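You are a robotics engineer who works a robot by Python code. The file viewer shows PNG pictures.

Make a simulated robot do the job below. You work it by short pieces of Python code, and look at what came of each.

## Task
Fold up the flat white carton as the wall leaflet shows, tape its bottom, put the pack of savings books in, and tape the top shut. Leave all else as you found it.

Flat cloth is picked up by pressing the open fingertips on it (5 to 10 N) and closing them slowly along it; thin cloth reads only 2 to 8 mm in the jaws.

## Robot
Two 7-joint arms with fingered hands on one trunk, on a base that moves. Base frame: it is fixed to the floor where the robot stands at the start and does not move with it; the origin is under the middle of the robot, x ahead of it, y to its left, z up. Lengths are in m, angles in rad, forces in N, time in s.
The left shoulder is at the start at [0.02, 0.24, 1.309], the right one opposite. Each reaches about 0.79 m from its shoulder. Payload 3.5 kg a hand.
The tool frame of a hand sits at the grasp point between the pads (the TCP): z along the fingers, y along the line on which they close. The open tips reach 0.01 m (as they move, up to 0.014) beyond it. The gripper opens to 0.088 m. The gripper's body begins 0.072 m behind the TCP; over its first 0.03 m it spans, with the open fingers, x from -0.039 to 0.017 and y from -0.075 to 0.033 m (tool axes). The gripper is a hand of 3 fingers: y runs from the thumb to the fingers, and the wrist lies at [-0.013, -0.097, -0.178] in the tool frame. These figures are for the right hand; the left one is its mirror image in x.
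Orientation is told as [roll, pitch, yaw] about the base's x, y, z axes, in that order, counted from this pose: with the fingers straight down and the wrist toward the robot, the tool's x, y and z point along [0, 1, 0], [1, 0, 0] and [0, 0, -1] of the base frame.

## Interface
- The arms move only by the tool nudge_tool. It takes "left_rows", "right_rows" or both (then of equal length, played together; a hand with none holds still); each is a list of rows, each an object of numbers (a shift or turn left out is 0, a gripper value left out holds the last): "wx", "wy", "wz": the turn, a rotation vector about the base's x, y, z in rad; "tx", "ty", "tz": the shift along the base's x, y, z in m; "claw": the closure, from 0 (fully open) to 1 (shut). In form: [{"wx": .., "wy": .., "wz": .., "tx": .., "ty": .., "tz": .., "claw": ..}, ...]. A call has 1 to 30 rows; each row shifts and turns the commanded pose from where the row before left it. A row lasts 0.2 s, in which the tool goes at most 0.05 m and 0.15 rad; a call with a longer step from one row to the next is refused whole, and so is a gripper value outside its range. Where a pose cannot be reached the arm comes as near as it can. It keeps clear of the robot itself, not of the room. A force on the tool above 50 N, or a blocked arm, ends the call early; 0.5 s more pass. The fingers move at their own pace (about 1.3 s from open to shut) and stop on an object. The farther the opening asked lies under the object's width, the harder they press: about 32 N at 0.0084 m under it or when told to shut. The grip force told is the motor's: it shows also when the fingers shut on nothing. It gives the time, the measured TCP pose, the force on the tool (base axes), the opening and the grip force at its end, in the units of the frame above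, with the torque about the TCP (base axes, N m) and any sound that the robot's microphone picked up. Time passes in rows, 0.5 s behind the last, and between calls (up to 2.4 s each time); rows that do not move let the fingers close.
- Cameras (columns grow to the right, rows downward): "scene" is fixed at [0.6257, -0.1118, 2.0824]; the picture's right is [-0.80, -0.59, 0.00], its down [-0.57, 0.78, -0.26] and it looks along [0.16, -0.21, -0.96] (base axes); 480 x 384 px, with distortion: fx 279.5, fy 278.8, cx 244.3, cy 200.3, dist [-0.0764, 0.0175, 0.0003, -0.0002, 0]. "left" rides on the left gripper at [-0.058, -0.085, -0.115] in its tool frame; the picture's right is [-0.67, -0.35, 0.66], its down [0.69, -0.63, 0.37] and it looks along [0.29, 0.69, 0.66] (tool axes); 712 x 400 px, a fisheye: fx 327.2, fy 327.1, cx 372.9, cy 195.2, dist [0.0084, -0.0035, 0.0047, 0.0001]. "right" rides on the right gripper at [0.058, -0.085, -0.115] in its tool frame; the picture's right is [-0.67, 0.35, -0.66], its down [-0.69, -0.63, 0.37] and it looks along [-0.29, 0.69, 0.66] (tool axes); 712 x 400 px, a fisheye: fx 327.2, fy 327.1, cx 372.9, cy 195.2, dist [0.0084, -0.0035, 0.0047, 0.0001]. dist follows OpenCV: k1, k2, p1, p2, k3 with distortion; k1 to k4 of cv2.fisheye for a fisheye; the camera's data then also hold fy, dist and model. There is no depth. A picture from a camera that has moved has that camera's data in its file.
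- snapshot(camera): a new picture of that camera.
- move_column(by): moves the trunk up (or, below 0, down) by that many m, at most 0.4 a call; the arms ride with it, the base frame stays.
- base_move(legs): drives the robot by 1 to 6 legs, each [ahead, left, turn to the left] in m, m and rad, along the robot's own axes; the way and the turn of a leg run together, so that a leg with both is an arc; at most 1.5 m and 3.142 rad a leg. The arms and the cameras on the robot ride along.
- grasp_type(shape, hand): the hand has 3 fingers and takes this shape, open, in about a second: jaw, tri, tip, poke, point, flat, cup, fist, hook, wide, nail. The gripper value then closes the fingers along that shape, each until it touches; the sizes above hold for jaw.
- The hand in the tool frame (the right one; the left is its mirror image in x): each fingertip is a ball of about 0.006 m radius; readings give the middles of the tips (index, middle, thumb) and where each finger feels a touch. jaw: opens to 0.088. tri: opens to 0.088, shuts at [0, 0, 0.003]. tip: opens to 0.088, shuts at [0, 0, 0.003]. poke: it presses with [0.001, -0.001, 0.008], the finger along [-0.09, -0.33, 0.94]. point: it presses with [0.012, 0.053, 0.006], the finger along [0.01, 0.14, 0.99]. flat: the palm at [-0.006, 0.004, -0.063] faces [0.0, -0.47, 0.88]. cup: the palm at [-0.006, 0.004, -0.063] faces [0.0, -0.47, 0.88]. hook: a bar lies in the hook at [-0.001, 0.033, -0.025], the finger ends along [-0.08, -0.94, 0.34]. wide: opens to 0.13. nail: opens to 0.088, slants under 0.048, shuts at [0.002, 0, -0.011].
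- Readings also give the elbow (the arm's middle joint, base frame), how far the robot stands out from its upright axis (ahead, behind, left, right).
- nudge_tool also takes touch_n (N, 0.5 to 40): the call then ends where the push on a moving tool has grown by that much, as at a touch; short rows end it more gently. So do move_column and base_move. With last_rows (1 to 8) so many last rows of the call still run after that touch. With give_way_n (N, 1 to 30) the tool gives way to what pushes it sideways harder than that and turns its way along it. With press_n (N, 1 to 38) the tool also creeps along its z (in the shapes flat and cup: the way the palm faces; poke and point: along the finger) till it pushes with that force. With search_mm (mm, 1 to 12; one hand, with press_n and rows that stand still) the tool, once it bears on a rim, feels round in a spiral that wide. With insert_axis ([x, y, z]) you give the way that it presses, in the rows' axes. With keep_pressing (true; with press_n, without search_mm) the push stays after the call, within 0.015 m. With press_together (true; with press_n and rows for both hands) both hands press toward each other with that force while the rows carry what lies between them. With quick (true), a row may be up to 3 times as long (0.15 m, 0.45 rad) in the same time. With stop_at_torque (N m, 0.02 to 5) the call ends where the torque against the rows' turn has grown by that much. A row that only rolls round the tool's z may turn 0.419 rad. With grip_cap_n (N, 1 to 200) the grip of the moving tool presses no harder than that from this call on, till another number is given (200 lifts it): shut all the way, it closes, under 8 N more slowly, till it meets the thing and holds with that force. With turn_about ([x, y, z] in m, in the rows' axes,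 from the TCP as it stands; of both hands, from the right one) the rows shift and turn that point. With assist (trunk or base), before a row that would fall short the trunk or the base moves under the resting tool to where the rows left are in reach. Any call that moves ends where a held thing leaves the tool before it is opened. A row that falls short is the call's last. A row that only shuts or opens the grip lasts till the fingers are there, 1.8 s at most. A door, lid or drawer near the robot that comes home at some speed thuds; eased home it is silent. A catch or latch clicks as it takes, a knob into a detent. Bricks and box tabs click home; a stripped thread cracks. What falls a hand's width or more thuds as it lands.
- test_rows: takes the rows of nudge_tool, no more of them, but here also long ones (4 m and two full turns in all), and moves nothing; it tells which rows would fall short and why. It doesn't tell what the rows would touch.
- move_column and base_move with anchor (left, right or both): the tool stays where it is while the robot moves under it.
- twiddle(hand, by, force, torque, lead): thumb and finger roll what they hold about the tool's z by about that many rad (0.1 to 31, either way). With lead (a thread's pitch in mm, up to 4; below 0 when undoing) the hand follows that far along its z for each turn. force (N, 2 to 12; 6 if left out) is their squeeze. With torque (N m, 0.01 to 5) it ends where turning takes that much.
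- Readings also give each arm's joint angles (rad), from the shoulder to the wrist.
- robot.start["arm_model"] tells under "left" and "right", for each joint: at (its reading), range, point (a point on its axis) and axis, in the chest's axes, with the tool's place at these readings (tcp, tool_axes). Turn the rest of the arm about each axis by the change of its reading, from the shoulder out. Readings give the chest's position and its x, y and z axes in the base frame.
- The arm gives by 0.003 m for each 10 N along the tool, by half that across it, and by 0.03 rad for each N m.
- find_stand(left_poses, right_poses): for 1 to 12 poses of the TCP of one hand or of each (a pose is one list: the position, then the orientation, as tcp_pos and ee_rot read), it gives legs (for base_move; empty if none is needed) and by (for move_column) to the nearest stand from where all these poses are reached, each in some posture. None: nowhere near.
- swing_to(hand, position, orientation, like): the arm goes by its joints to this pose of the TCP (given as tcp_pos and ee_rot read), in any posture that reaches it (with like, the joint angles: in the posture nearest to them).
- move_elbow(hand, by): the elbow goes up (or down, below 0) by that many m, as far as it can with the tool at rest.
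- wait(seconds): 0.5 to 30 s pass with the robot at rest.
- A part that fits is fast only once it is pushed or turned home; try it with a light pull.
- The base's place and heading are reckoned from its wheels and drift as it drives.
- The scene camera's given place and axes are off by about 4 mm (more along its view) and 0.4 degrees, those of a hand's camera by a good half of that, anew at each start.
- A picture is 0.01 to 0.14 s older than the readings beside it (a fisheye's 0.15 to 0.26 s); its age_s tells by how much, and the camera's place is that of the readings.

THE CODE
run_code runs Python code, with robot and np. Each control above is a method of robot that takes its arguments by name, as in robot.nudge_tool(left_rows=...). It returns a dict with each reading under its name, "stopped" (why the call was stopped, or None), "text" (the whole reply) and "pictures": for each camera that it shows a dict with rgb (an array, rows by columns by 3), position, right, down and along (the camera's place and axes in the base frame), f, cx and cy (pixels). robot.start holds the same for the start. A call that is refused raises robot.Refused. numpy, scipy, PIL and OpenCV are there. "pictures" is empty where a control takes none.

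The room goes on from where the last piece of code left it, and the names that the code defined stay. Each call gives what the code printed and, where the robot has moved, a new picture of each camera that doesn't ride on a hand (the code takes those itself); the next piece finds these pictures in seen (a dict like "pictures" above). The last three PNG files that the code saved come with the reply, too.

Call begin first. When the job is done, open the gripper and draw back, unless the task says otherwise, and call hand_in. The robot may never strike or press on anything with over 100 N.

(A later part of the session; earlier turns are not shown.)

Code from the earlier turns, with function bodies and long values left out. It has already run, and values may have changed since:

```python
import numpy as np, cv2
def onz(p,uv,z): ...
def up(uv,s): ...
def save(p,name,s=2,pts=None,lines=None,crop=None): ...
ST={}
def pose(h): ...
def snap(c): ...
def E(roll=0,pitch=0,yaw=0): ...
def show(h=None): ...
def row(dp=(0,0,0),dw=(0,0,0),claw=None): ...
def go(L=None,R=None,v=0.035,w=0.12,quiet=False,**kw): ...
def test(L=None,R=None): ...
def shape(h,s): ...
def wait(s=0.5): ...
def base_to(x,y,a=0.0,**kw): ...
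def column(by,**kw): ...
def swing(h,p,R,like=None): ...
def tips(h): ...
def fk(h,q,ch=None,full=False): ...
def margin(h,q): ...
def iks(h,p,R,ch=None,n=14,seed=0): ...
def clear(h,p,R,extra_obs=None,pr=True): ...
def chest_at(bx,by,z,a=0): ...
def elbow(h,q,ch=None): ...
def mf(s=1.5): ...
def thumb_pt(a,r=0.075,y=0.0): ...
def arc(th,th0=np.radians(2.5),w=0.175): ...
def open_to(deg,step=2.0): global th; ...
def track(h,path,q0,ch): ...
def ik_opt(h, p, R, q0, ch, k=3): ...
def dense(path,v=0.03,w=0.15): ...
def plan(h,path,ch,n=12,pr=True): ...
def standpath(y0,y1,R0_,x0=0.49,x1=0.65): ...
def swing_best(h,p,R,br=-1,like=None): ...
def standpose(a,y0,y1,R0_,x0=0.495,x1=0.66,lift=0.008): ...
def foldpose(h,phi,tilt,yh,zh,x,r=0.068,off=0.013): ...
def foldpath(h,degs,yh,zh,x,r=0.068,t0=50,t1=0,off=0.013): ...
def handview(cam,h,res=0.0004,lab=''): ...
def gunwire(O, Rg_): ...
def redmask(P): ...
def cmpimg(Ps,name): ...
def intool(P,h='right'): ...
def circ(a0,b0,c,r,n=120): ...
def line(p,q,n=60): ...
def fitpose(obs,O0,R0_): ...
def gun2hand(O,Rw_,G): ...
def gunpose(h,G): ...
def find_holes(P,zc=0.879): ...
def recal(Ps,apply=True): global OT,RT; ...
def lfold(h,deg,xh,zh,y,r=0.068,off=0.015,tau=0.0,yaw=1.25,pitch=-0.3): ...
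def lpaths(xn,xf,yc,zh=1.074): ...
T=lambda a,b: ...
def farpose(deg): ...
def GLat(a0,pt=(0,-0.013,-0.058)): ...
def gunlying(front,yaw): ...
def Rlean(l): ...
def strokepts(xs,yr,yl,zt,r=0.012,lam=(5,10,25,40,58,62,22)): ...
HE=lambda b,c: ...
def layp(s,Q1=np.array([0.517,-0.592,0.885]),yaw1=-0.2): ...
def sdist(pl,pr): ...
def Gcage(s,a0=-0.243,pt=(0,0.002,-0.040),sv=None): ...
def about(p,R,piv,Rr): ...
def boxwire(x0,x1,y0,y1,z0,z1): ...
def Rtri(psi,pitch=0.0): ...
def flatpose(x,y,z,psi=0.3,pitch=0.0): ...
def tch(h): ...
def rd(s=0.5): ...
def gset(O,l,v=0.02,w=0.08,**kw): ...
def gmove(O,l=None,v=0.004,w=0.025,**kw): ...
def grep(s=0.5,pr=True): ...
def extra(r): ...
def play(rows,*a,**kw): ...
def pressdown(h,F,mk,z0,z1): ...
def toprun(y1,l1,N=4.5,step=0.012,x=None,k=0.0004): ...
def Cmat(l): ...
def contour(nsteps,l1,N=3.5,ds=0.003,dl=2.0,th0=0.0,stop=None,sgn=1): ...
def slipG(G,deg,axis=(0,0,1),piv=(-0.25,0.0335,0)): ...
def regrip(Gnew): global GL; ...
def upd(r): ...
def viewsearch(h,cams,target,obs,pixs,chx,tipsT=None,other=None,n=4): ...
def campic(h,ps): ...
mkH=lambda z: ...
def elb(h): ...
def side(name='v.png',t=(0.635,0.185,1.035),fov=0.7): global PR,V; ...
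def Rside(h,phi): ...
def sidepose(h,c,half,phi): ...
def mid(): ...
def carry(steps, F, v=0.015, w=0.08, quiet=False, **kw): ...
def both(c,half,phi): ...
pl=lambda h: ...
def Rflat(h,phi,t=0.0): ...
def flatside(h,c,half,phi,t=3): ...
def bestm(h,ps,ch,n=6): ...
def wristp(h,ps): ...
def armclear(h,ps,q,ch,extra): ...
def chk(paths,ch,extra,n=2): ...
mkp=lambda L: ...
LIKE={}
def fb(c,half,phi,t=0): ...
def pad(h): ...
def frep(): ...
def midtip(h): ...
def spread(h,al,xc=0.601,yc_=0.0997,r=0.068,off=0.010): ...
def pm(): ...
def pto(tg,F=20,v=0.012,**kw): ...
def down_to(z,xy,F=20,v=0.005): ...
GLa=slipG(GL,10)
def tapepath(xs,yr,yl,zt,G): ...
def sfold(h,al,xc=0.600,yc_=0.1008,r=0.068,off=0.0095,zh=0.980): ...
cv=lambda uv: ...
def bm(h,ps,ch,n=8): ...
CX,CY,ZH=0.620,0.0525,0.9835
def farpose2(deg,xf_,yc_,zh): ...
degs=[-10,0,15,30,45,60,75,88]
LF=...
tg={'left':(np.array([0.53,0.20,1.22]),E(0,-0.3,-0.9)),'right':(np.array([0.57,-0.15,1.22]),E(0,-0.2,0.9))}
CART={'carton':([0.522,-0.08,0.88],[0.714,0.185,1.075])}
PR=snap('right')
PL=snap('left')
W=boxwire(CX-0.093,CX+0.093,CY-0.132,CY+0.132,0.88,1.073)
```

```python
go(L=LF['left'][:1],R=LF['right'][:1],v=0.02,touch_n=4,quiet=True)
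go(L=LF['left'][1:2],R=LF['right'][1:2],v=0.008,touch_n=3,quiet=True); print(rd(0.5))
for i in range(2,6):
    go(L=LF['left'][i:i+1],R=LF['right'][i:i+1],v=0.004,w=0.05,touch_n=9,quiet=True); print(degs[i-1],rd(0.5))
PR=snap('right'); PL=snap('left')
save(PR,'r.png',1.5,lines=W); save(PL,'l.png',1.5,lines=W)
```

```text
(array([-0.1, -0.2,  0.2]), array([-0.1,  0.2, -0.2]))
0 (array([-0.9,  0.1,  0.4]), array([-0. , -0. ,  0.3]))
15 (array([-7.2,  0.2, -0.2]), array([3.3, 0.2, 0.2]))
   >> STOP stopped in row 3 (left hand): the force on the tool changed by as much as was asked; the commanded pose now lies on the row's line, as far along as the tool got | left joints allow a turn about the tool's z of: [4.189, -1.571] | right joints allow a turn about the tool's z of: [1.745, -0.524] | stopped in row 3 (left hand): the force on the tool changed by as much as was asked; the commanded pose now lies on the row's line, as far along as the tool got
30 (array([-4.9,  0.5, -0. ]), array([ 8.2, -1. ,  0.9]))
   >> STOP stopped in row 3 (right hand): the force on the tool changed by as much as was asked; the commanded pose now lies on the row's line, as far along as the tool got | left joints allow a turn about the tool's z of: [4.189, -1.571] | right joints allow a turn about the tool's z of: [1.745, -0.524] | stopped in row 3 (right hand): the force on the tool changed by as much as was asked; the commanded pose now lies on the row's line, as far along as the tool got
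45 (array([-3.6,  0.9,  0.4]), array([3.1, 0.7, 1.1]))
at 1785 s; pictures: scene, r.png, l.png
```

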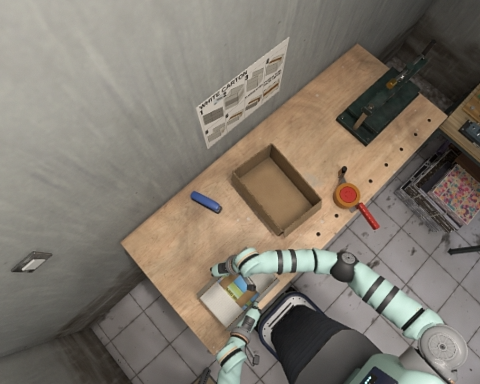

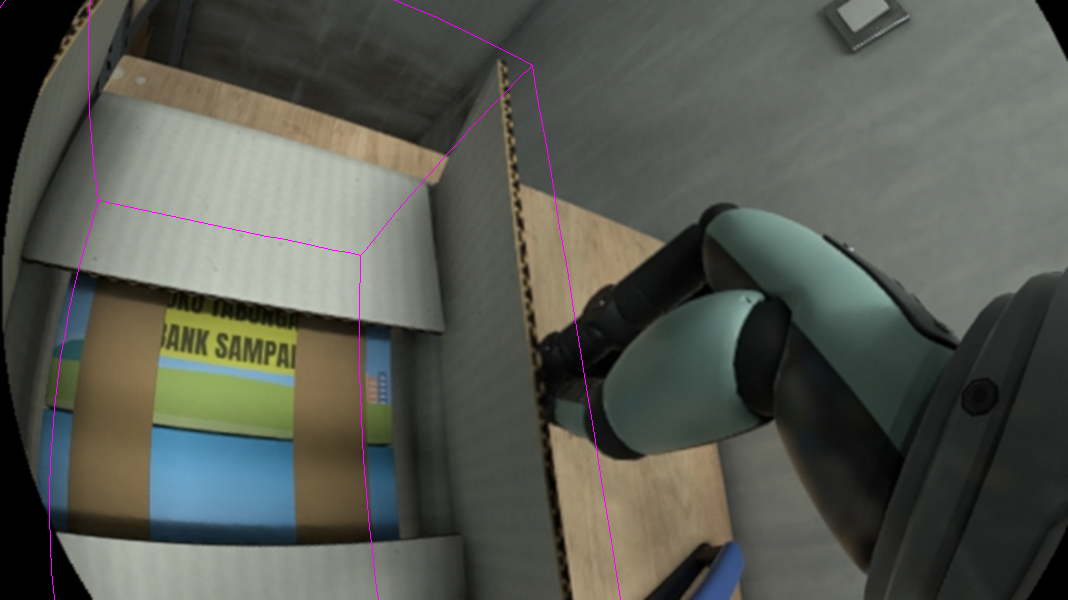

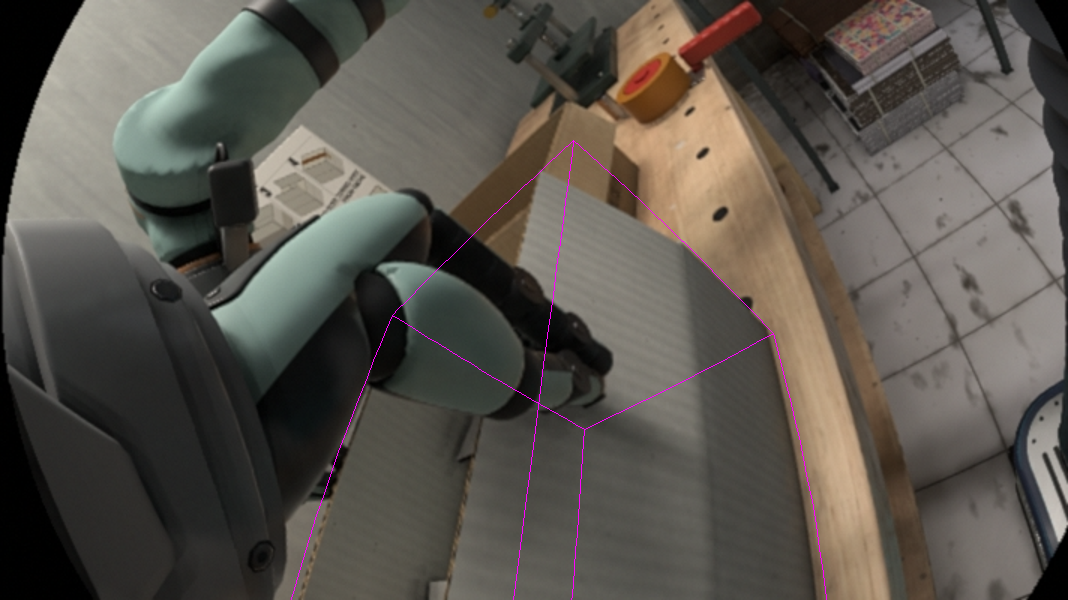

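```python
print(np.round(pose('left')[0],3),np.round(pose('right')[0],3))
def lf(d_): return dict(L=[lfold('left',d_,CX-0.091,ZH,CY+np.interp(d_,[30,90],[0.002,0.02]))],R=[farpose2(d_,CX+0.091,CY,ZH)])
for d_ in (30,40,50,60,70):
    go(**lf(d_),v=0.003,w=0.05,touch_n=13,quiet=True); print(d_,rd(0.5))
    if ST['stopped']: break
PR=snap('right'); PL=snap('left')
save(PR,'r.png',1.5,lines=W); save(PL,'l.png',1.5,lines=W)
```

```text
[0.533 0.054 1.053] [0.709 0.05  1.058]
   >> STOP stopped in row 4 (left hand): the force on the tool changed by as much as was asked; the commanded pose now lies on the row's line, as far along as the tool got | left joints allow a turn about the tool's z of: [4.189, -1.571] | right joints allow a turn about the tool's z of: [1.745, -0.524] | stopped in row 4 (left hand): the force on the tool changed by as much as was asked; the commanded pose now lies on the row's line, as far along as the tool got
30 (array([-5.9,  0.1,  0.7]), array([ 3.8, -0.1,  1.1]))
   >> STOP stopped in row 4 (right hand): the force on the tool changed by as much as was asked; the commanded pose now lies on the row's line, as far along as the tool got | left joints allow a turn about the tool's z of: [4.189, -1.571] | right joints allow a turn about the tool's z of: [1.745, -0.524] | stopped in row 4 (right hand): the force on the tool changed by as much as was asked; the commanded pose now lies on the row's line, as far along as the tool got
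40 (array([-4.9, -0.9,  1.1]), array([4.6, 0.1, 2.1]))
   >> STOP stopped in row 4 (left hand): the force on the tool changed by as much as was asked; the commanded pose now lies on the row's line, as far along as the tool got | left joints allow a turn about the tool's z of: [4.189, -1.571] | right joints allow a turn about the tool's z of: [1.745, -0.524] | stopped in row 4 (left hand): the force on the tool changed by as much as was asked; the commanded pose now lies on the row's line, as far along as the tool got
50 (array([-6.7, -1.4,  0.8]), array([4.8, 0.5, 1.9]))
   >> STOP stopped in row 4 (left hand): the force on the tool changed by as much as was asked; the commanded pose now lies on the row's line, as far along as the tool got | left joints allow a turn about the tool's z of: [4.189, -1.571] | right joints allow a turn about the tool's z of: [1.92, -0.524] | stopped in row 4 (left hand): the force on the tool changed by as much as was asked; the commanded pose now lies on the row's line, as far along as the tool got
60 (array([-4.9, -0.8,  1.3]), array([4.6, 0.7, 2.4]))
   >> STOP stopped in row 4 (right hand): the force on the tool changed by as much as was asked; the commanded pose now lies on the row's line, as far along as the tool got | left joints allow a turn about the tool's z of: [4.189, -1.571] | right joints allow a turn about the tool's z of: [1.92, -0.524] | stopped in row 4 (right hand): the force on the tool changed by as much as was asked; the commanded pose now lies on the row's line, as far along as the tool got
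70 (array([-5.4, -1.3,  2.4]), array([4.3, 0.4, 2.6]))
at 1797 s; pictures: scene, r.png, l.png
```

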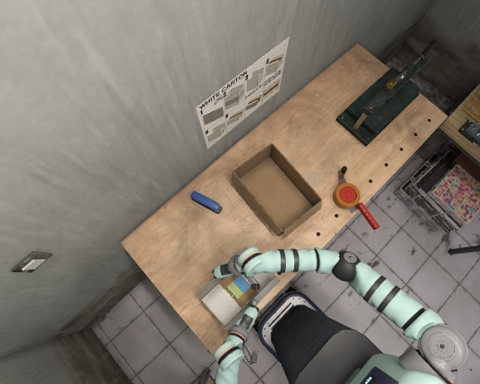

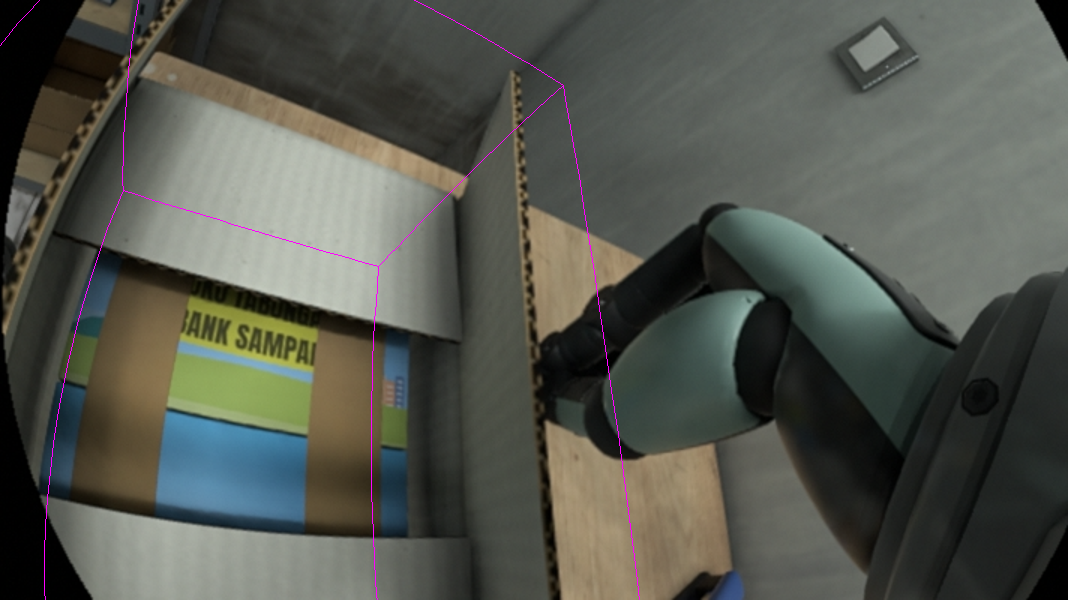

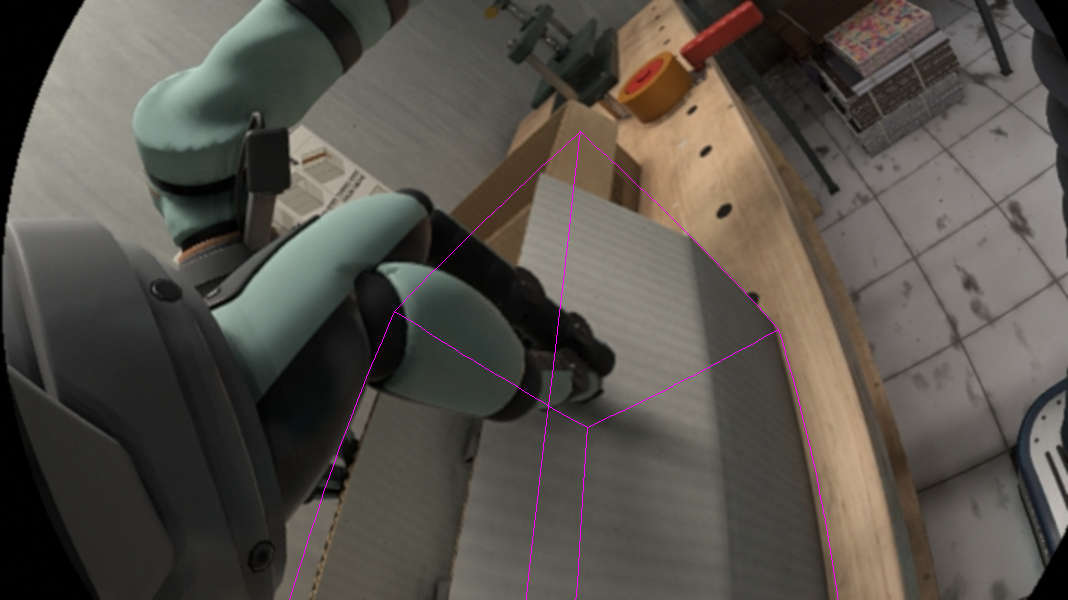

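```python
go(**lf(10),v=0.004,quiet=True); go(**lf(0),v=0.005,quiet=True); print(rd(0.5))
go(L=[(LF['left'][2][0]+[-0.005,0.02,0.09],LF['left'][2][1])],R=[(LF['right'][2][0]+[0,0,0.08],LF['right'][2][1])],v=0.012,quiet=True,touch_n=5)
go(L=[(np.array([0.52,0.16,1.16]),E(0,-0.3,-1.25))],R=[(np.array([0.65,0.0,1.16]),E(0,0,1.4))],v=0.02,quiet=True,touch_n=5)
shape('right','wide'); wait(1.0); print(ST['right_fingertips'],ST['right_width'])
PR=snap('right'); PL=snap('left')
save(PR,'r.png',1.5,lines=W); save(PL,'l.png',1.5,lines=W)
```

```text
(array([-0.1,  0.2, -0.2]), array([-0.2, -0.1,  0. ]))
[[0.0054, 0.0703, -0.0129], [-0.0085, 0.0702, -0.0116], [-0.0002, -0.0711, -0.0131]] 0.1298
at 1813 s; pictures: scene, r.png, l.png
```

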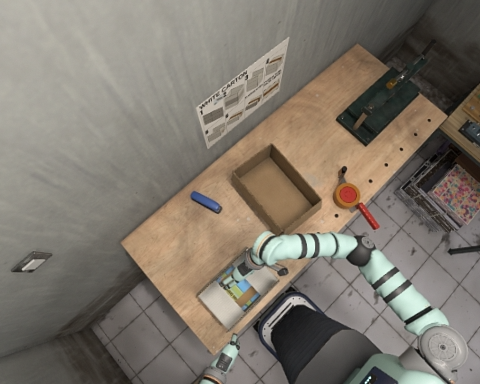

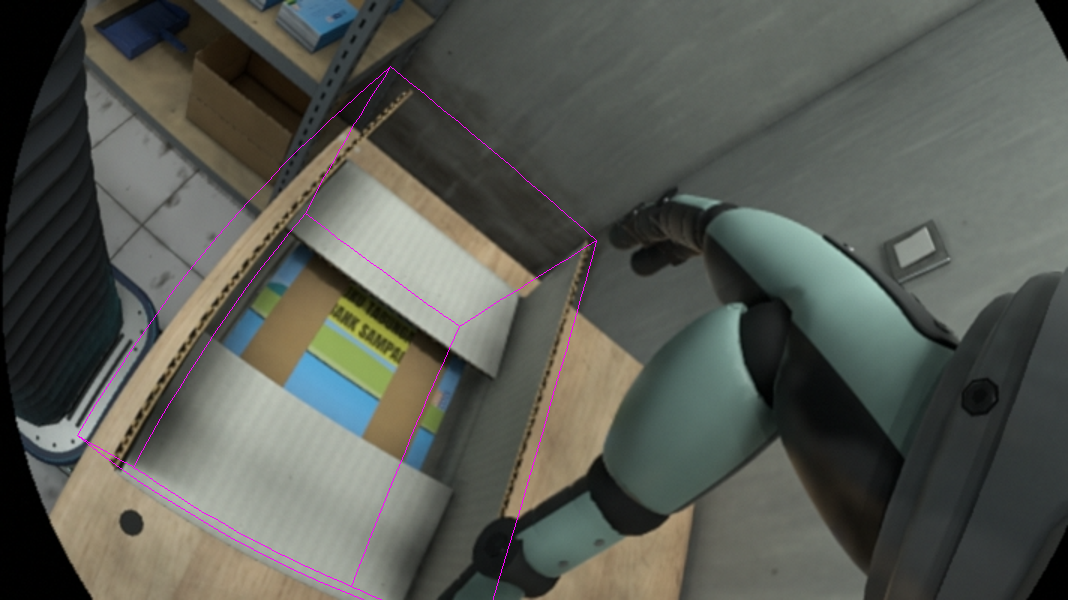

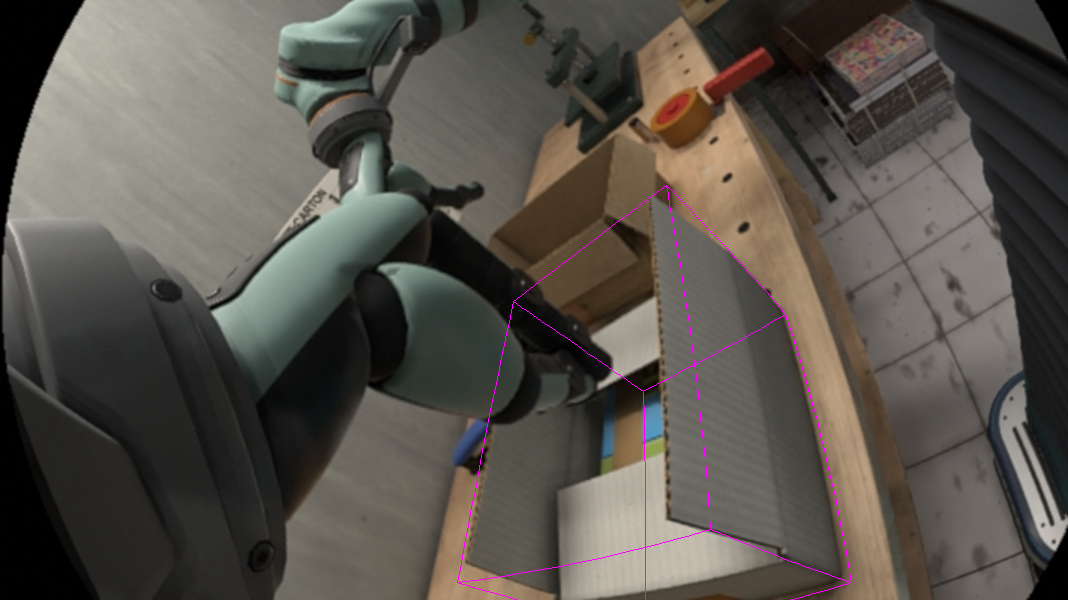

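```python
RH=lambda z:(np.array([0.649,CY,z]),E(0,0,np.pi/2))
LN=lambda d_:lfold('left',d_,CX-0.091,ZH,CY+0.045)
print([sdist(LN(d_),RH(0.971)) for d_ in (5,30,45,60,75,90)])
test(L=[(LN(0)[0]+[0,0,0.07],LN(0)[1]),LN(0)],R=[RH(1.1),RH(0.971)])
go(R=[RH(1.11)],v=0.02,touch_n=4,quiet=True)
go(R=[RH(0.995)],v=0.008,touch_n=4,quiet=True); print(rd(0.5))
for z in (0.985,0.978,0.974,0.971):
    go(R=[RH(z)],v=0.003,quiet=True); f=rd(0.5); print(z,f,tch('right'))
    if f[1][2]>9: break
go(L=[(LN(0)[0]+[0,0,0.06],LN(0)[1]),LN(0)],v=0.012,touch_n=4,quiet=True); print(rd(0.5))
PR=snap('right'); PL=snap('left')
save(PR,'r.png',1.5); save(PL,'l.png',1.5)
```

```text
[(np.float64(0.118), 'knuckle', 'cambody'), (np.float64(0.096), 'knuckle', 'palm2'), (np.float64(0.08), 'knuckle', 'palm2'), (np.float64(0.063), 'knuckle', 'palm2'), (np.float64(0.046), 'knuckle', 'knuckle'), (np.float64(0.032), 'knuckle', 'knuckle')]
TEST 3 every row is in reach
left fingertips at the last pose, as now bent (base frame): [[0.537, -0.045, 1.05], [0.552, -0.048, 1.051], [0.545, -0.043, 1.051]]
right fingertips at the last pose, as now bent (base frame): [[0.674, -0.051, 0.983], [0.688, -0.054, 0.982], [0.645, -0.189, 0.983]]
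(array([-0.3,  0.5, -0.1]), array([ 0.1,  0. , -0.3]))
0.985 (array([ 0.1, -0.1,  0.3]), array([ 0.2, -0.4,  1. ])) [None, [-0.0093, 0.0696, -0.006], [0.0, -0.0696, -0.0068]]
0.978 (array([ 0.3,  0. , -0.3]), array([-0.7,  0.3,  2.2])) [None, [-0.0078, 0.0728, -0.0057], [0.0006, -0.0709, -0.008]]
0.974 (array([ 0.3,  0.1, -0.1]), array([-0.4, -0.5,  3. ])) [None, [-0.0094, 0.074, -0.0054], [0.0001, -0.0709, -0.0074]]
0.971 (array([-0.1, -0. ,  0.1]), array([-0.7,  0.2,  1.8])) [None, [-0.0098, 0.075, -0.0063], [-0.0002, -0.0712, -0.0081]]
(array([-0.2,  0.1,  0.3]), array([-0.5, -0.8,  2.5]))
at 1837 s; pictures: scene, r.png, l.png
```

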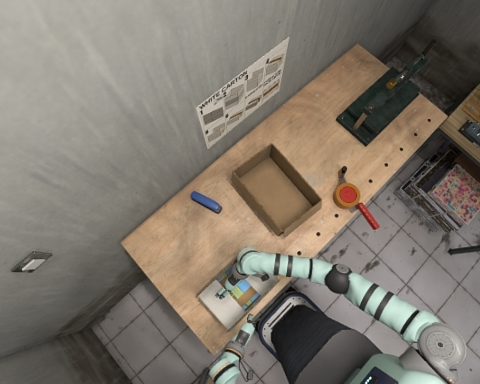

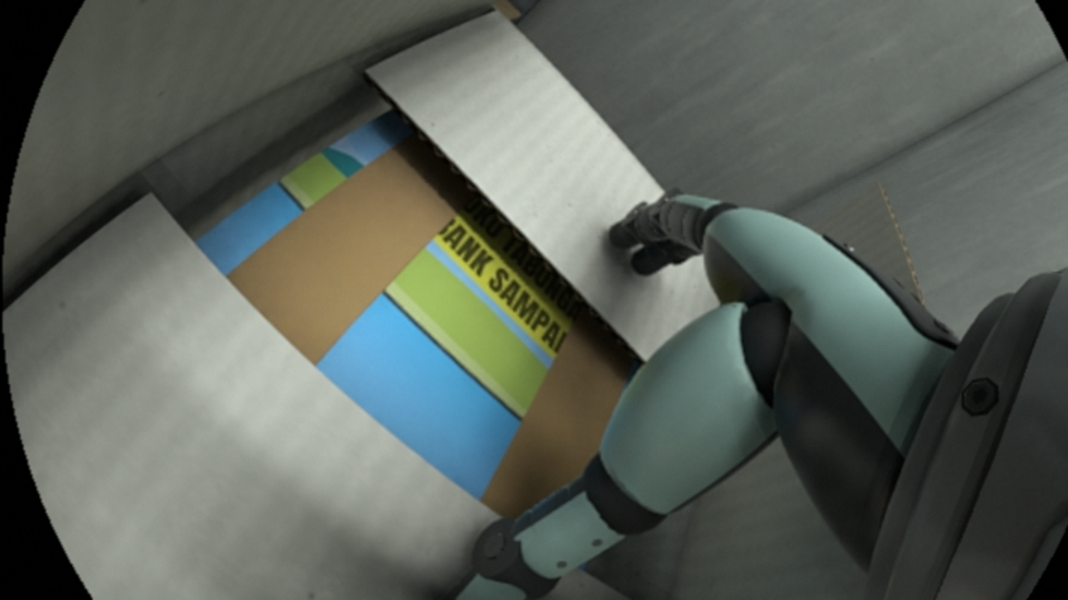

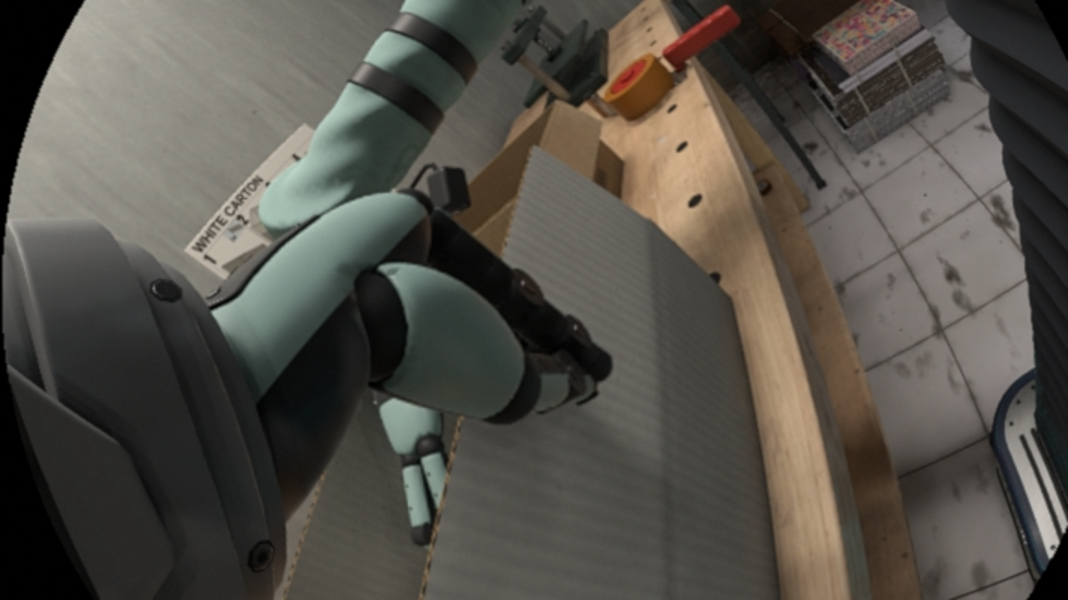

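```python
LN=lambda d_:lfold('left',d_,CX-0.091,ZH,CY+0.035,r=0.073,off=np.interp(d_,[45,90],[0.015,0.012]))
def step(**kw):
    go(quiet=True,ok=True,**kw); s=ST['stopped']; f=rd(0.5); return s,f
for d_ in (12,22,30,38,46,56):
    s,f=step(L=[LN(d_)],v=0.003,w=0.05,touch_n=10); print(d_,f,bool(s))
    if s: break
PR=snap('right'); PL=snap('left')
save(PR,'r.png',1.5,lines=W); save(PL,'l.png',1.5,lines=W)
```

```text
12 (array([-1.6, -0.1,  0.7]), array([ 0.1, -0.3,  2.8])) False
22 (array([-4.1,  0.6,  1. ]), array([ 0.7, -0.5,  2.2])) False
30 (array([-5.3, -0. ,  0.8]), array([0.4, 0.1, 2.5])) False
38 (array([-5.5,  0.8,  1. ]), array([ 0.2, -0.1,  2.6])) False
46 (array([-5. ,  0.2,  2.5]), array([-0.8, -0.7,  2. ])) False
56 (array([-3.7,  0.1,  3.7]), array([-0.4, -0.4,  2.6])) False
at 1852 s; pictures: scene, r.png, l.png
```

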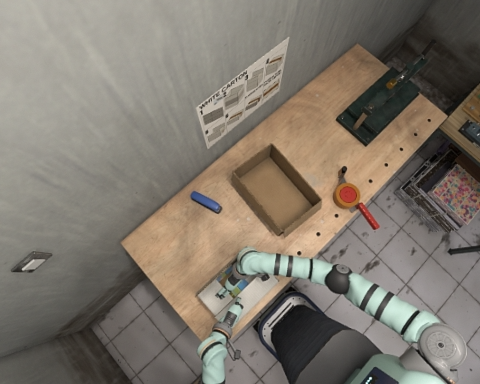

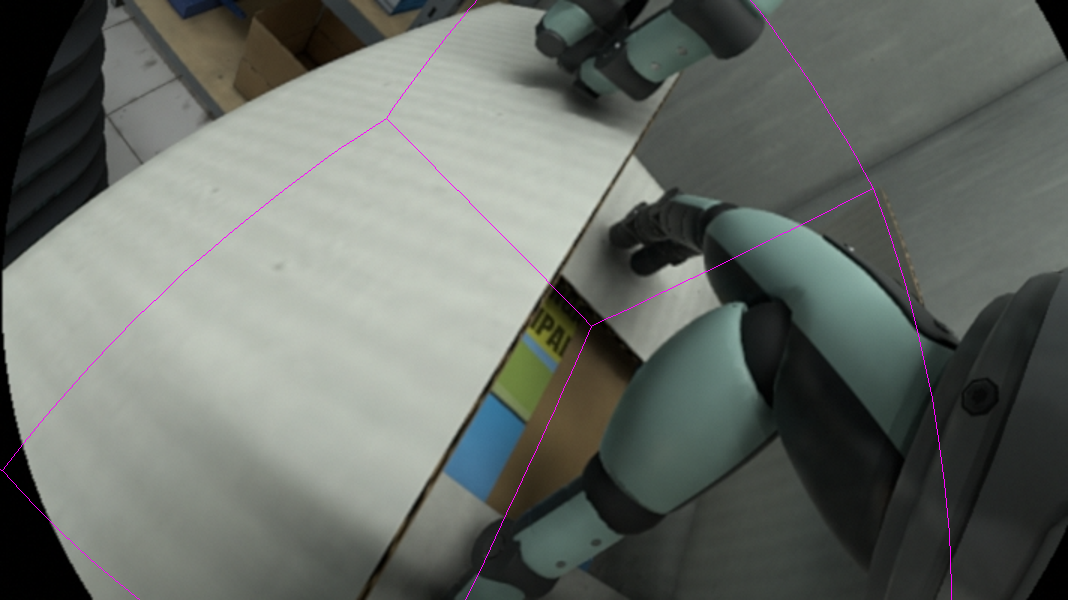

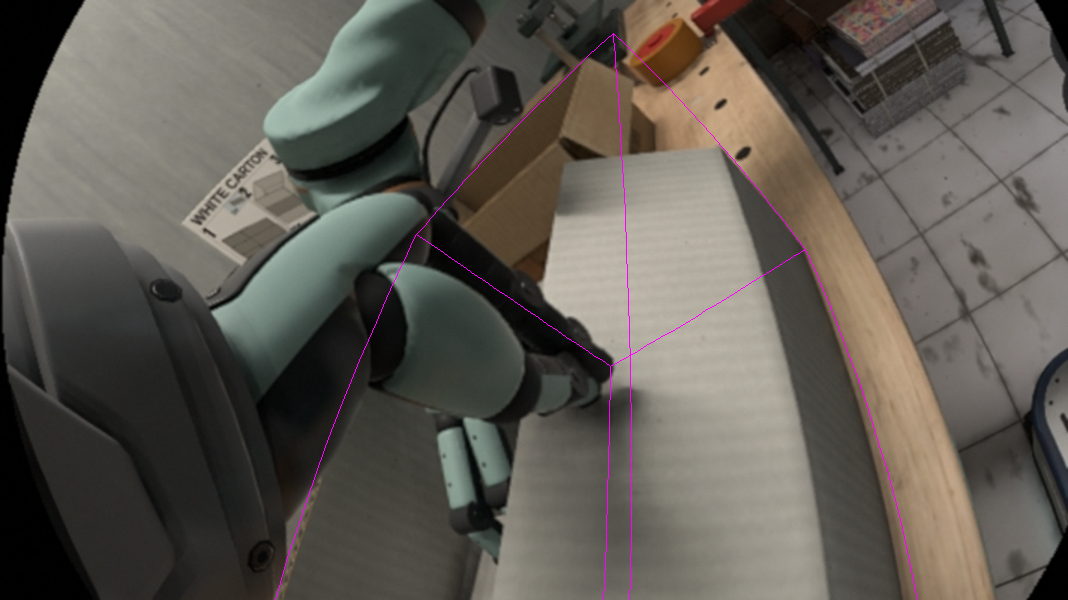

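```python
LN=lambda d_:lfold('left',d_,CX-0.091,ZH,CY+0.035,r=np.interp(d_,[56,85],[0.073,0.066]),off=np.interp(d_,[45,90],[0.015,0.012]))
for d_ in (66,76,84,88,90,92):
    s,f=step(L=[LN(d_)],v=0.003,w=0.05,touch_n=8); print(d_,f,bool(s),np.round(tips('left')[:,2],4))
    if s or f[0][2]>7.5: break
PR=snap('right'); PL=snap('left')
save(PR,'r.png',1.5); save(PL,'l.png',1.5)
```

```text
66 (array([-3.2, -0.7,  3.3]), array([ 0. , -0.3,  2.8])) False [1.0227 1.0229 1.0224]
76 (array([0.7, 0.1, 3.7]), array([-0.9, -0.4,  2.6])) False [1.0112 1.0118 1.011 ]
84 (array([0.6, 1.8, 4.9]), array([ 0.2, -0.9,  2.9])) False [0.9993 0.9998 0.9994]
88 (array([-0.5,  0.9,  4.9]), array([ 0.2, -0.8,  2.1])) False [0.9962 0.9957 0.9962]
90 (array([0.2, 2. , 4.4]), array([ 0.4, -0.8,  2.5])) False [0.9922 0.9918 0.9926]
92 (array([0.3, 2.4, 6.5]), array([-0.2, -0.7,  2.6])) False [0.9916 0.9913 0.9921]
at 1864 s; pictures: scene, r.png, l.png
```

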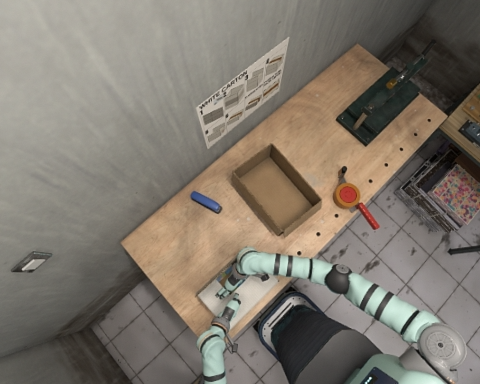

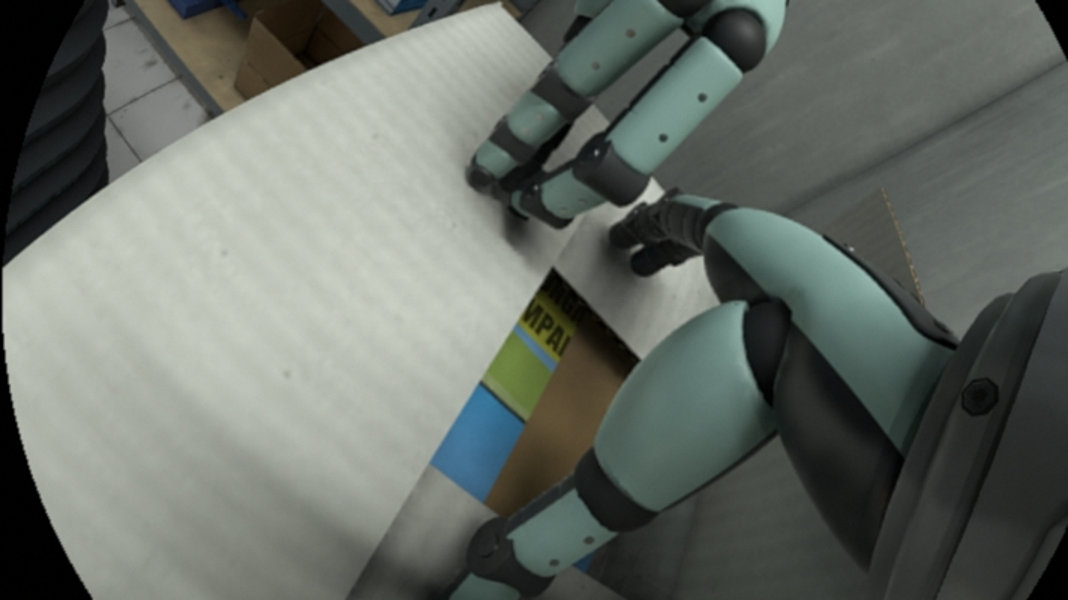

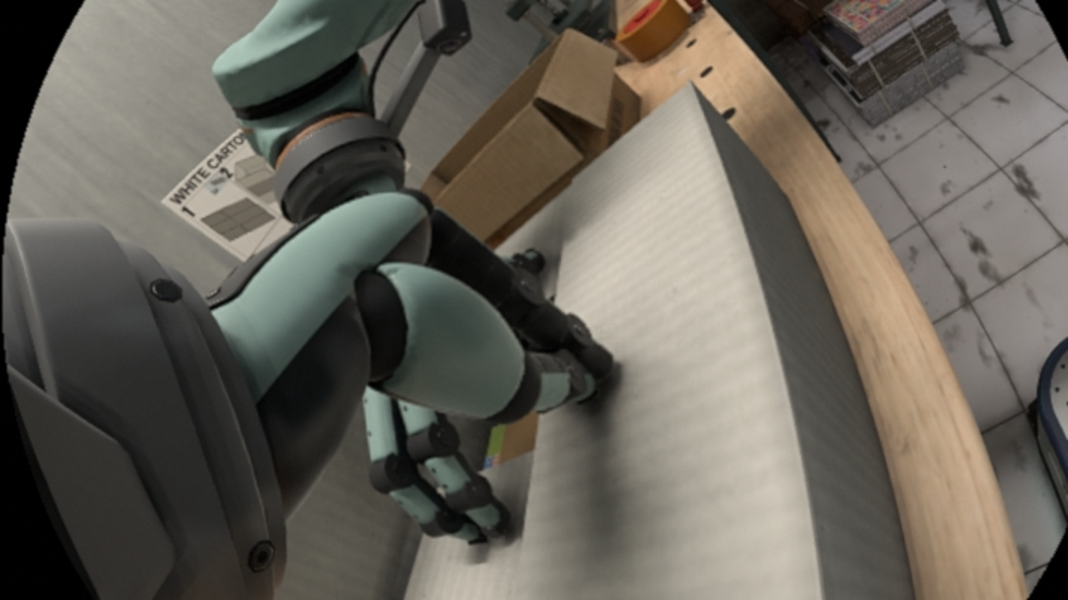

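```python
go(R=[(np.array([0.653,CY,1.0]),E(0,0,np.pi/2))],v=0.005,quiet=True,touch_n=5); print(rd(0.5))
go(R=[(np.array([0.655,CY-0.04,1.13]),E(0,0,1.4))],v=0.012,quiet=True,touch_n=4)
shape('right','jaw'); play({'right':[row(claw=1)]},grip_cap_n=10,quiet=True)
FP=lambda d_:farpose2(d_,CX+0.091,CY,ZH)
print([sdist(pose('left'),FP(d_)) for d_ in (0,30,60,90)])
go(R=[(FP(-5)[0]+[0,0,0.07],FP(-5)[1]),FP(-5)],v=0.012,quiet=True,touch_n=3)
for d_ in (8,16,24,32,40,50,60,70,80,86,90,92):
    s,f=step(R=[FP(d_)],v=0.003,w=0.05,touch_n=10); print(d_,f,bool(s),np.round(tips('right')[:,2],4))
    if s or f[1][2]>7.5: break
PR=snap('right'); PL=snap('left')
save(PR,'r.png',1.5); save(PL,'l.png',1.5)
```

```text
(array([-0.6,  2.1,  7. ]), array([-0. , -0.3, -0.2]))
[(np.float64(0.1), 'knuckle', 'cam'), (np.float64(0.078), 'knuckle', 'thumbbase'), (np.float64(0.052), 'knuckle', 'knuckle'), (np.float64(0.035), 'knuckle', 'knuckle')]
8 (array([-0.8,  2.1,  5.8]), array([ 0. , -0.4,  0.1])) False [1.0535 1.0544 1.0551]
16 (array([-1.4,  1.9,  6.5]), array([ 4.2,  0.9, -0.1])) False [1.0574 1.0561 1.0577]
24 (array([-1.2,  1.6,  6.7]), array([4.6, 0.8, 1.5])) False [1.052  1.0512 1.0514]
32 (array([-1.4,  2. ,  6.8]), array([6. , 0.8, 1.2])) False [1.0476 1.0477 1.0496]
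40 (array([-0. ,  2. ,  6.7]), array([3.9, 1.6, 3.1])) False [1.0437 1.0415 1.044 ]
50 (array([-1.1,  2. ,  6.4]), array([4.6, 1.3, 2.8])) False [1.0354 1.0353 1.038 ]
60 (array([-0.5,  1.9,  5.7]), array([3.1, 1.5, 3.6])) False [1.0278 1.0267 1.0294]
70 (array([0.1, 1.6, 5.1]), array([1. , 1.5, 3.5])) False [1.0163 1.0153 1.0179]
80 (array([-0.2,  1.5,  5.6]), array([1.2, 1.8, 3.9])) False [1.006  1.005  1.0077]
86 (array([-0.7,  2.2,  5.7]), array([1.6, 0.7, 3.6])) False [0.9981 0.9973 0.9998]
90 (array([-0.3,  1.7,  5.8]), array([1. , 0.8, 3.9])) False [0.9939 0.993  0.9956]
92 (array([0.4, 1.8, 5.1]), array([-0.9,  0.8,  5.4])) False [0.9915 0.9907 0.9932]
at 1908 s; pictures: scene, r.png, l.png
```

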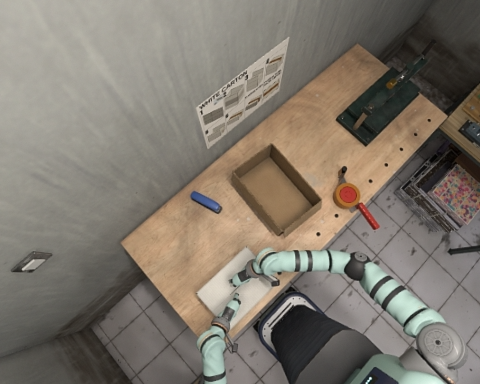

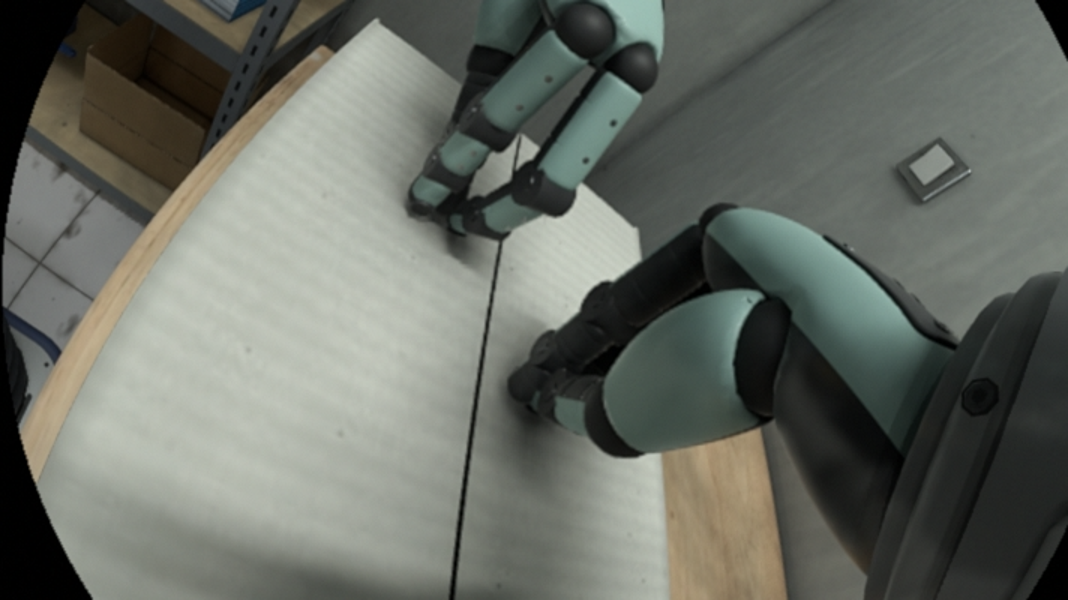

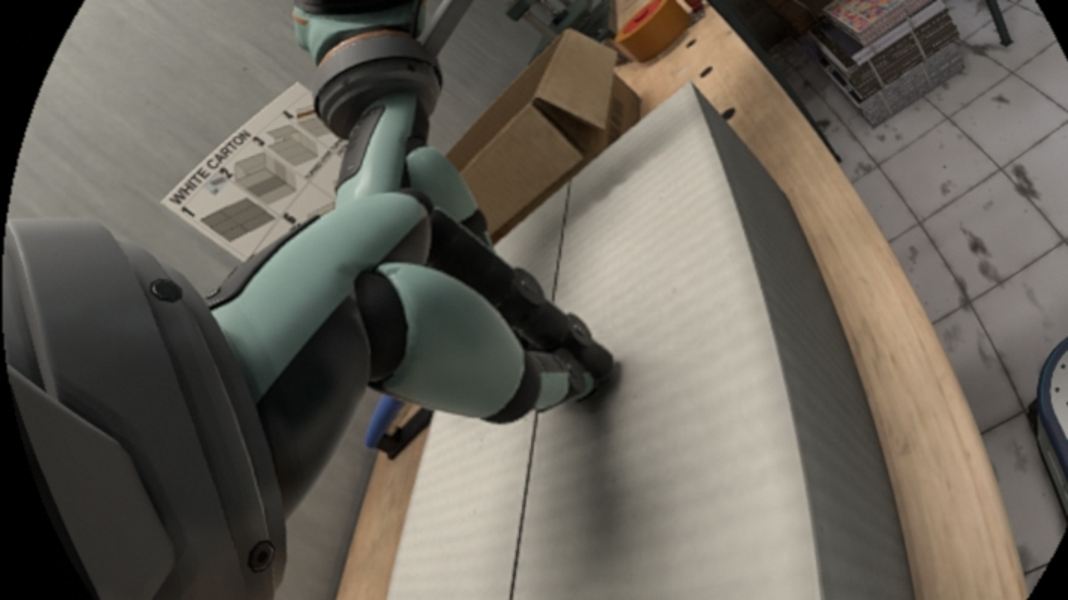

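```python
print('seam R',[np.round(onz(PR,up(uv,1.5),0.9855),4).tolist() for uv in ((521,135),(490,310),(452,598))])
print('seam L',[np.round(onz(PL,up(uv,1.5),0.9855),4).tolist() for uv in ((570,184),(535,425),(513,598))])
print('corners',np.round(onz(PR,up((377,19),1.5),0.9855),4),np.round(onz(PR,up((638,229),1.5),0.9855),4),np.round(onz(PL,up((692,83),1.5),0.9855),4))
wait(20); print(rd(1.0))
for d_ in (84,76,66):
    s,f=step(L=[LN(d_)],R=[FP(d_)],v=0.004); print(d_,f)
go(L=[(np.array([0.55,0.17,1.13]),E(0,-0.3,-1.1))],R=[(np.array([0.60,-0.09,1.13]),E(0,-0.3,1.1))],v=0.012,quiet=True,touch_n=4)
wait(1.0)
PR=snap('right'); PL=snap('left')
W=boxwire(CX-0.093,CX+0.093,CY-0.132,CY+0.132,0.88,0.9855)
save(PR,'r.png',1.5,lines=W); save(PL,'l.png',1.5,lines=W)
```

```text
seam R [[0.6299, 0.1766, 0.9855], [0.6269, 0.0588, 0.9855], [0.6246, -0.0343, 0.9855]]
seam L [[0.6222, -0.0778, 0.9855], [0.6267, 0.0837, 0.9855], [0.6272, 0.1474, 0.9855]]
corners [0.5352 0.1831 0.9855] [0.7252 0.1796 0.9855] [ 0.5283 -0.0759  0.9855]
(array([0.2, 1.4, 5.1]), array([-0.7,  0.7,  5.1]))
84 (array([ 0.1, -0.4,  1.4]), array([ 0.9, -0.2,  1.3]))
76 (array([-0.2, -0.2,  1.1]), array([ 0.9, -0.5,  1.4]))
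66 (array([-0.1,  0.3,  0.2]), array([-0.5,  0. , -0. ]))
at 1945 s; pictures: scene, r.png, l.png
```

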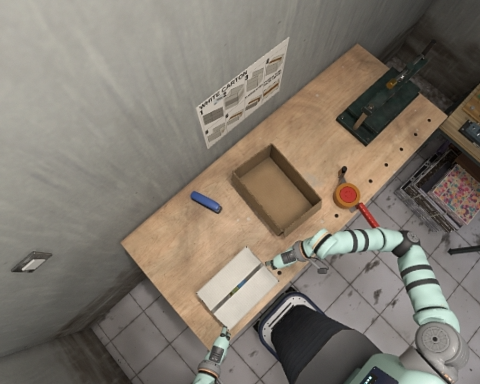

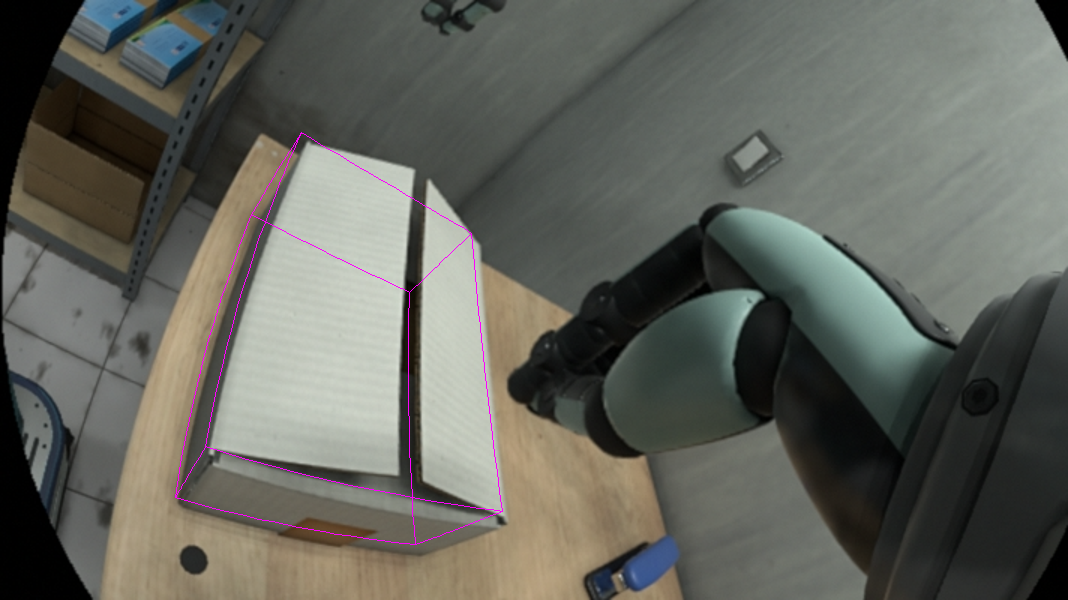

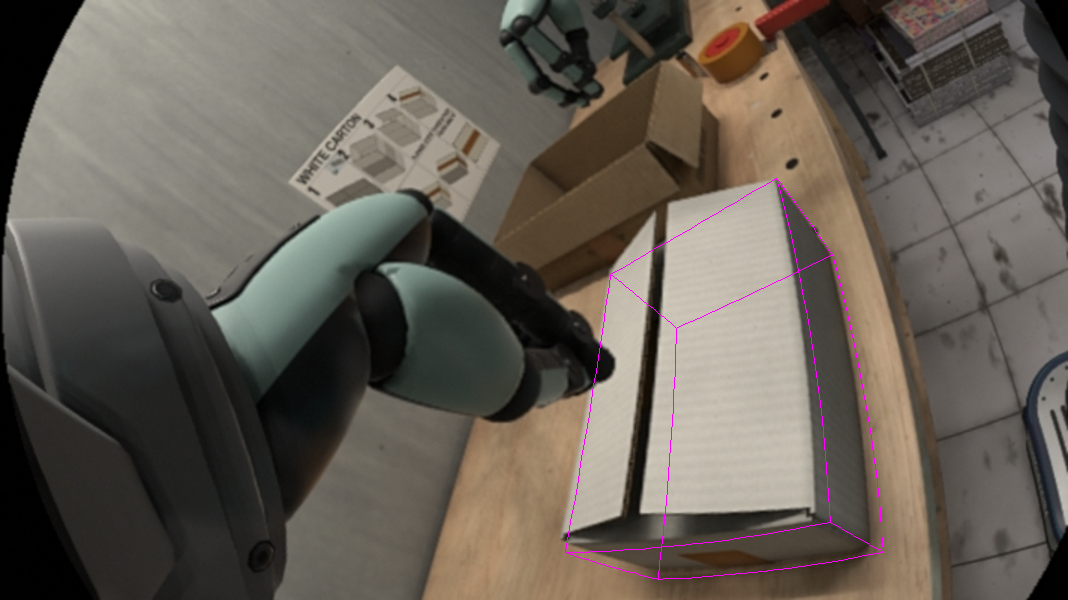

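```python
go(L=[(np.array([0.58,0.22,1.22]),E(0,-0.3,-0.7))],R=[(np.array([0.58,-0.17,1.22]),E(0,-0.3,0.9))],v=0.025,quiet=True,touch_n=5)
base_to(0.075,0.02,0.0)
column(-0.21,anchor='both'); print(ST['stopped']); show(); print(elb('left'),elb('right'))
xs=0.626; zt=0.9855
def tp(txt): 
    print('\n'.join(l for l in txt.split('\n') if 'fingertips' not in l))
for psi,pt,y_,x_ in [(0.3,0.07,0.05,xs)]:
    test(R=[flatpose(x_,y_,zt+0.07,psi,pt),flatpose(x_,y_,zt+0.006,psi,pt),flatpose(xs-0.03,0.12,zt+0.05,0,0.13),flatpose(xs-0.03,0.12,zt+0.006,-0.1,0.13),flatpose(xs-0.03,0.12,zt+0.006,-0.27,0.13)])
test(L=tapepath(xs,-0.08,0.184,zt,GLa))
o=chk({'left':tapepath(xs,-0.08,0.184,zt,GLa),'right':[pose('right'),flatpose(xs,0.05,zt+0.07,0.3,0.07),flatpose(xs,0.05,zt+0.006,0.3,0.07)]},None,{},3)
```

```text
base (array([0.0802, 0.02  ]), np.float64(0.009327886429139703)) [0.469, 0.265, 0.576, 0.571]
chest [0.0994 0.0219 1.1302] [-0.208, 0.247]
None
left p [0.5174 0.2304 1.2217] rpy [ 0.    -0.302 -0.703] F [-0.5 -0.5  0. ] M [0.01 0.   0.01] w 0.0 g 10.2 jaw q [ 1.26  1.46 -0.22  2.07  2.22 -1.56  0.81]
right p [ 0.5203 -0.1558  1.2208] rpy [-0.007 -0.3    0.899] F [-0.7  0.2 -0.4] M [ 0.03  0.01 -0.04] w 0.0001 g 10.1 jaw q [ 1.36  1.43 -0.36  2.01  2.31 -1.48  0.6 ]
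[0.29  0.525 1.185] [ 0.313 -0.469  1.193]
TEST 7 every row is in reach
right fingertips at the last pose, as now bent (base frame): [[0.579, -0.037, 0.949], [0.575, -0.052, 0.95], [0.576, -0.045, 0.952]]
TEST 21 every row is in reach
left fingertips at the last pose, as now bent (base frame): [[0.738, 0.076, 1.16], [0.735, 0.067, 1.173], [0.735, 0.072, 1.168]]
left 0.62 [ 2.04  0.39 -1.29  1.13 -1.68  0.96  1.26] [ 1.04  1.22 -0.34  1.56 -1.2   1.19  0.47] (0.038, 'shelf') (0.141, 'table', 'knuckle') [0.33 0.51 1.1 ]
left 0.4 [ 2.51  0.31 -2.17  1.13 -0.17  0.51  0.71] [ 1.03  1.22 -0.33  1.56 -1.21  1.19  0.47] (0.038, 'shelf') (0.141, 'table', 'knuckle') [0.33 0.51 1.1 ]
left 0.22 [ 1.73  0.16 -0.62  1.12  1.53 -1.47 -1.28] [ 1.    0.72  0.23  1.56  2.24 -1.81 -1.57] (0.076, 'table') (0.141, 'table', 'knuckle') [0.38 0.42 1.01]
right 0.23 [ 1.28  1.27 -0.18  2.    2.28 -1.68  0.73] [ 1.05  0.6  -0.93  2.13  0.68 -1.76  1.61] (0.088, 'table') (0.1, 'table', 'thumbbase') [ 0.4  -0.32  0.98]
right 0.23 [ 2.05  1.68 -1.27  2.04  2.43 -1.06  0.29] [ 1.07  0.61 -0.95  2.13  0.69 -1.75  1.64] (0.092, 'table') (0.1, 'table', 'thumbbase') [ 0.4  -0.32  0.99]
at 1956 s; pictures: scene
```

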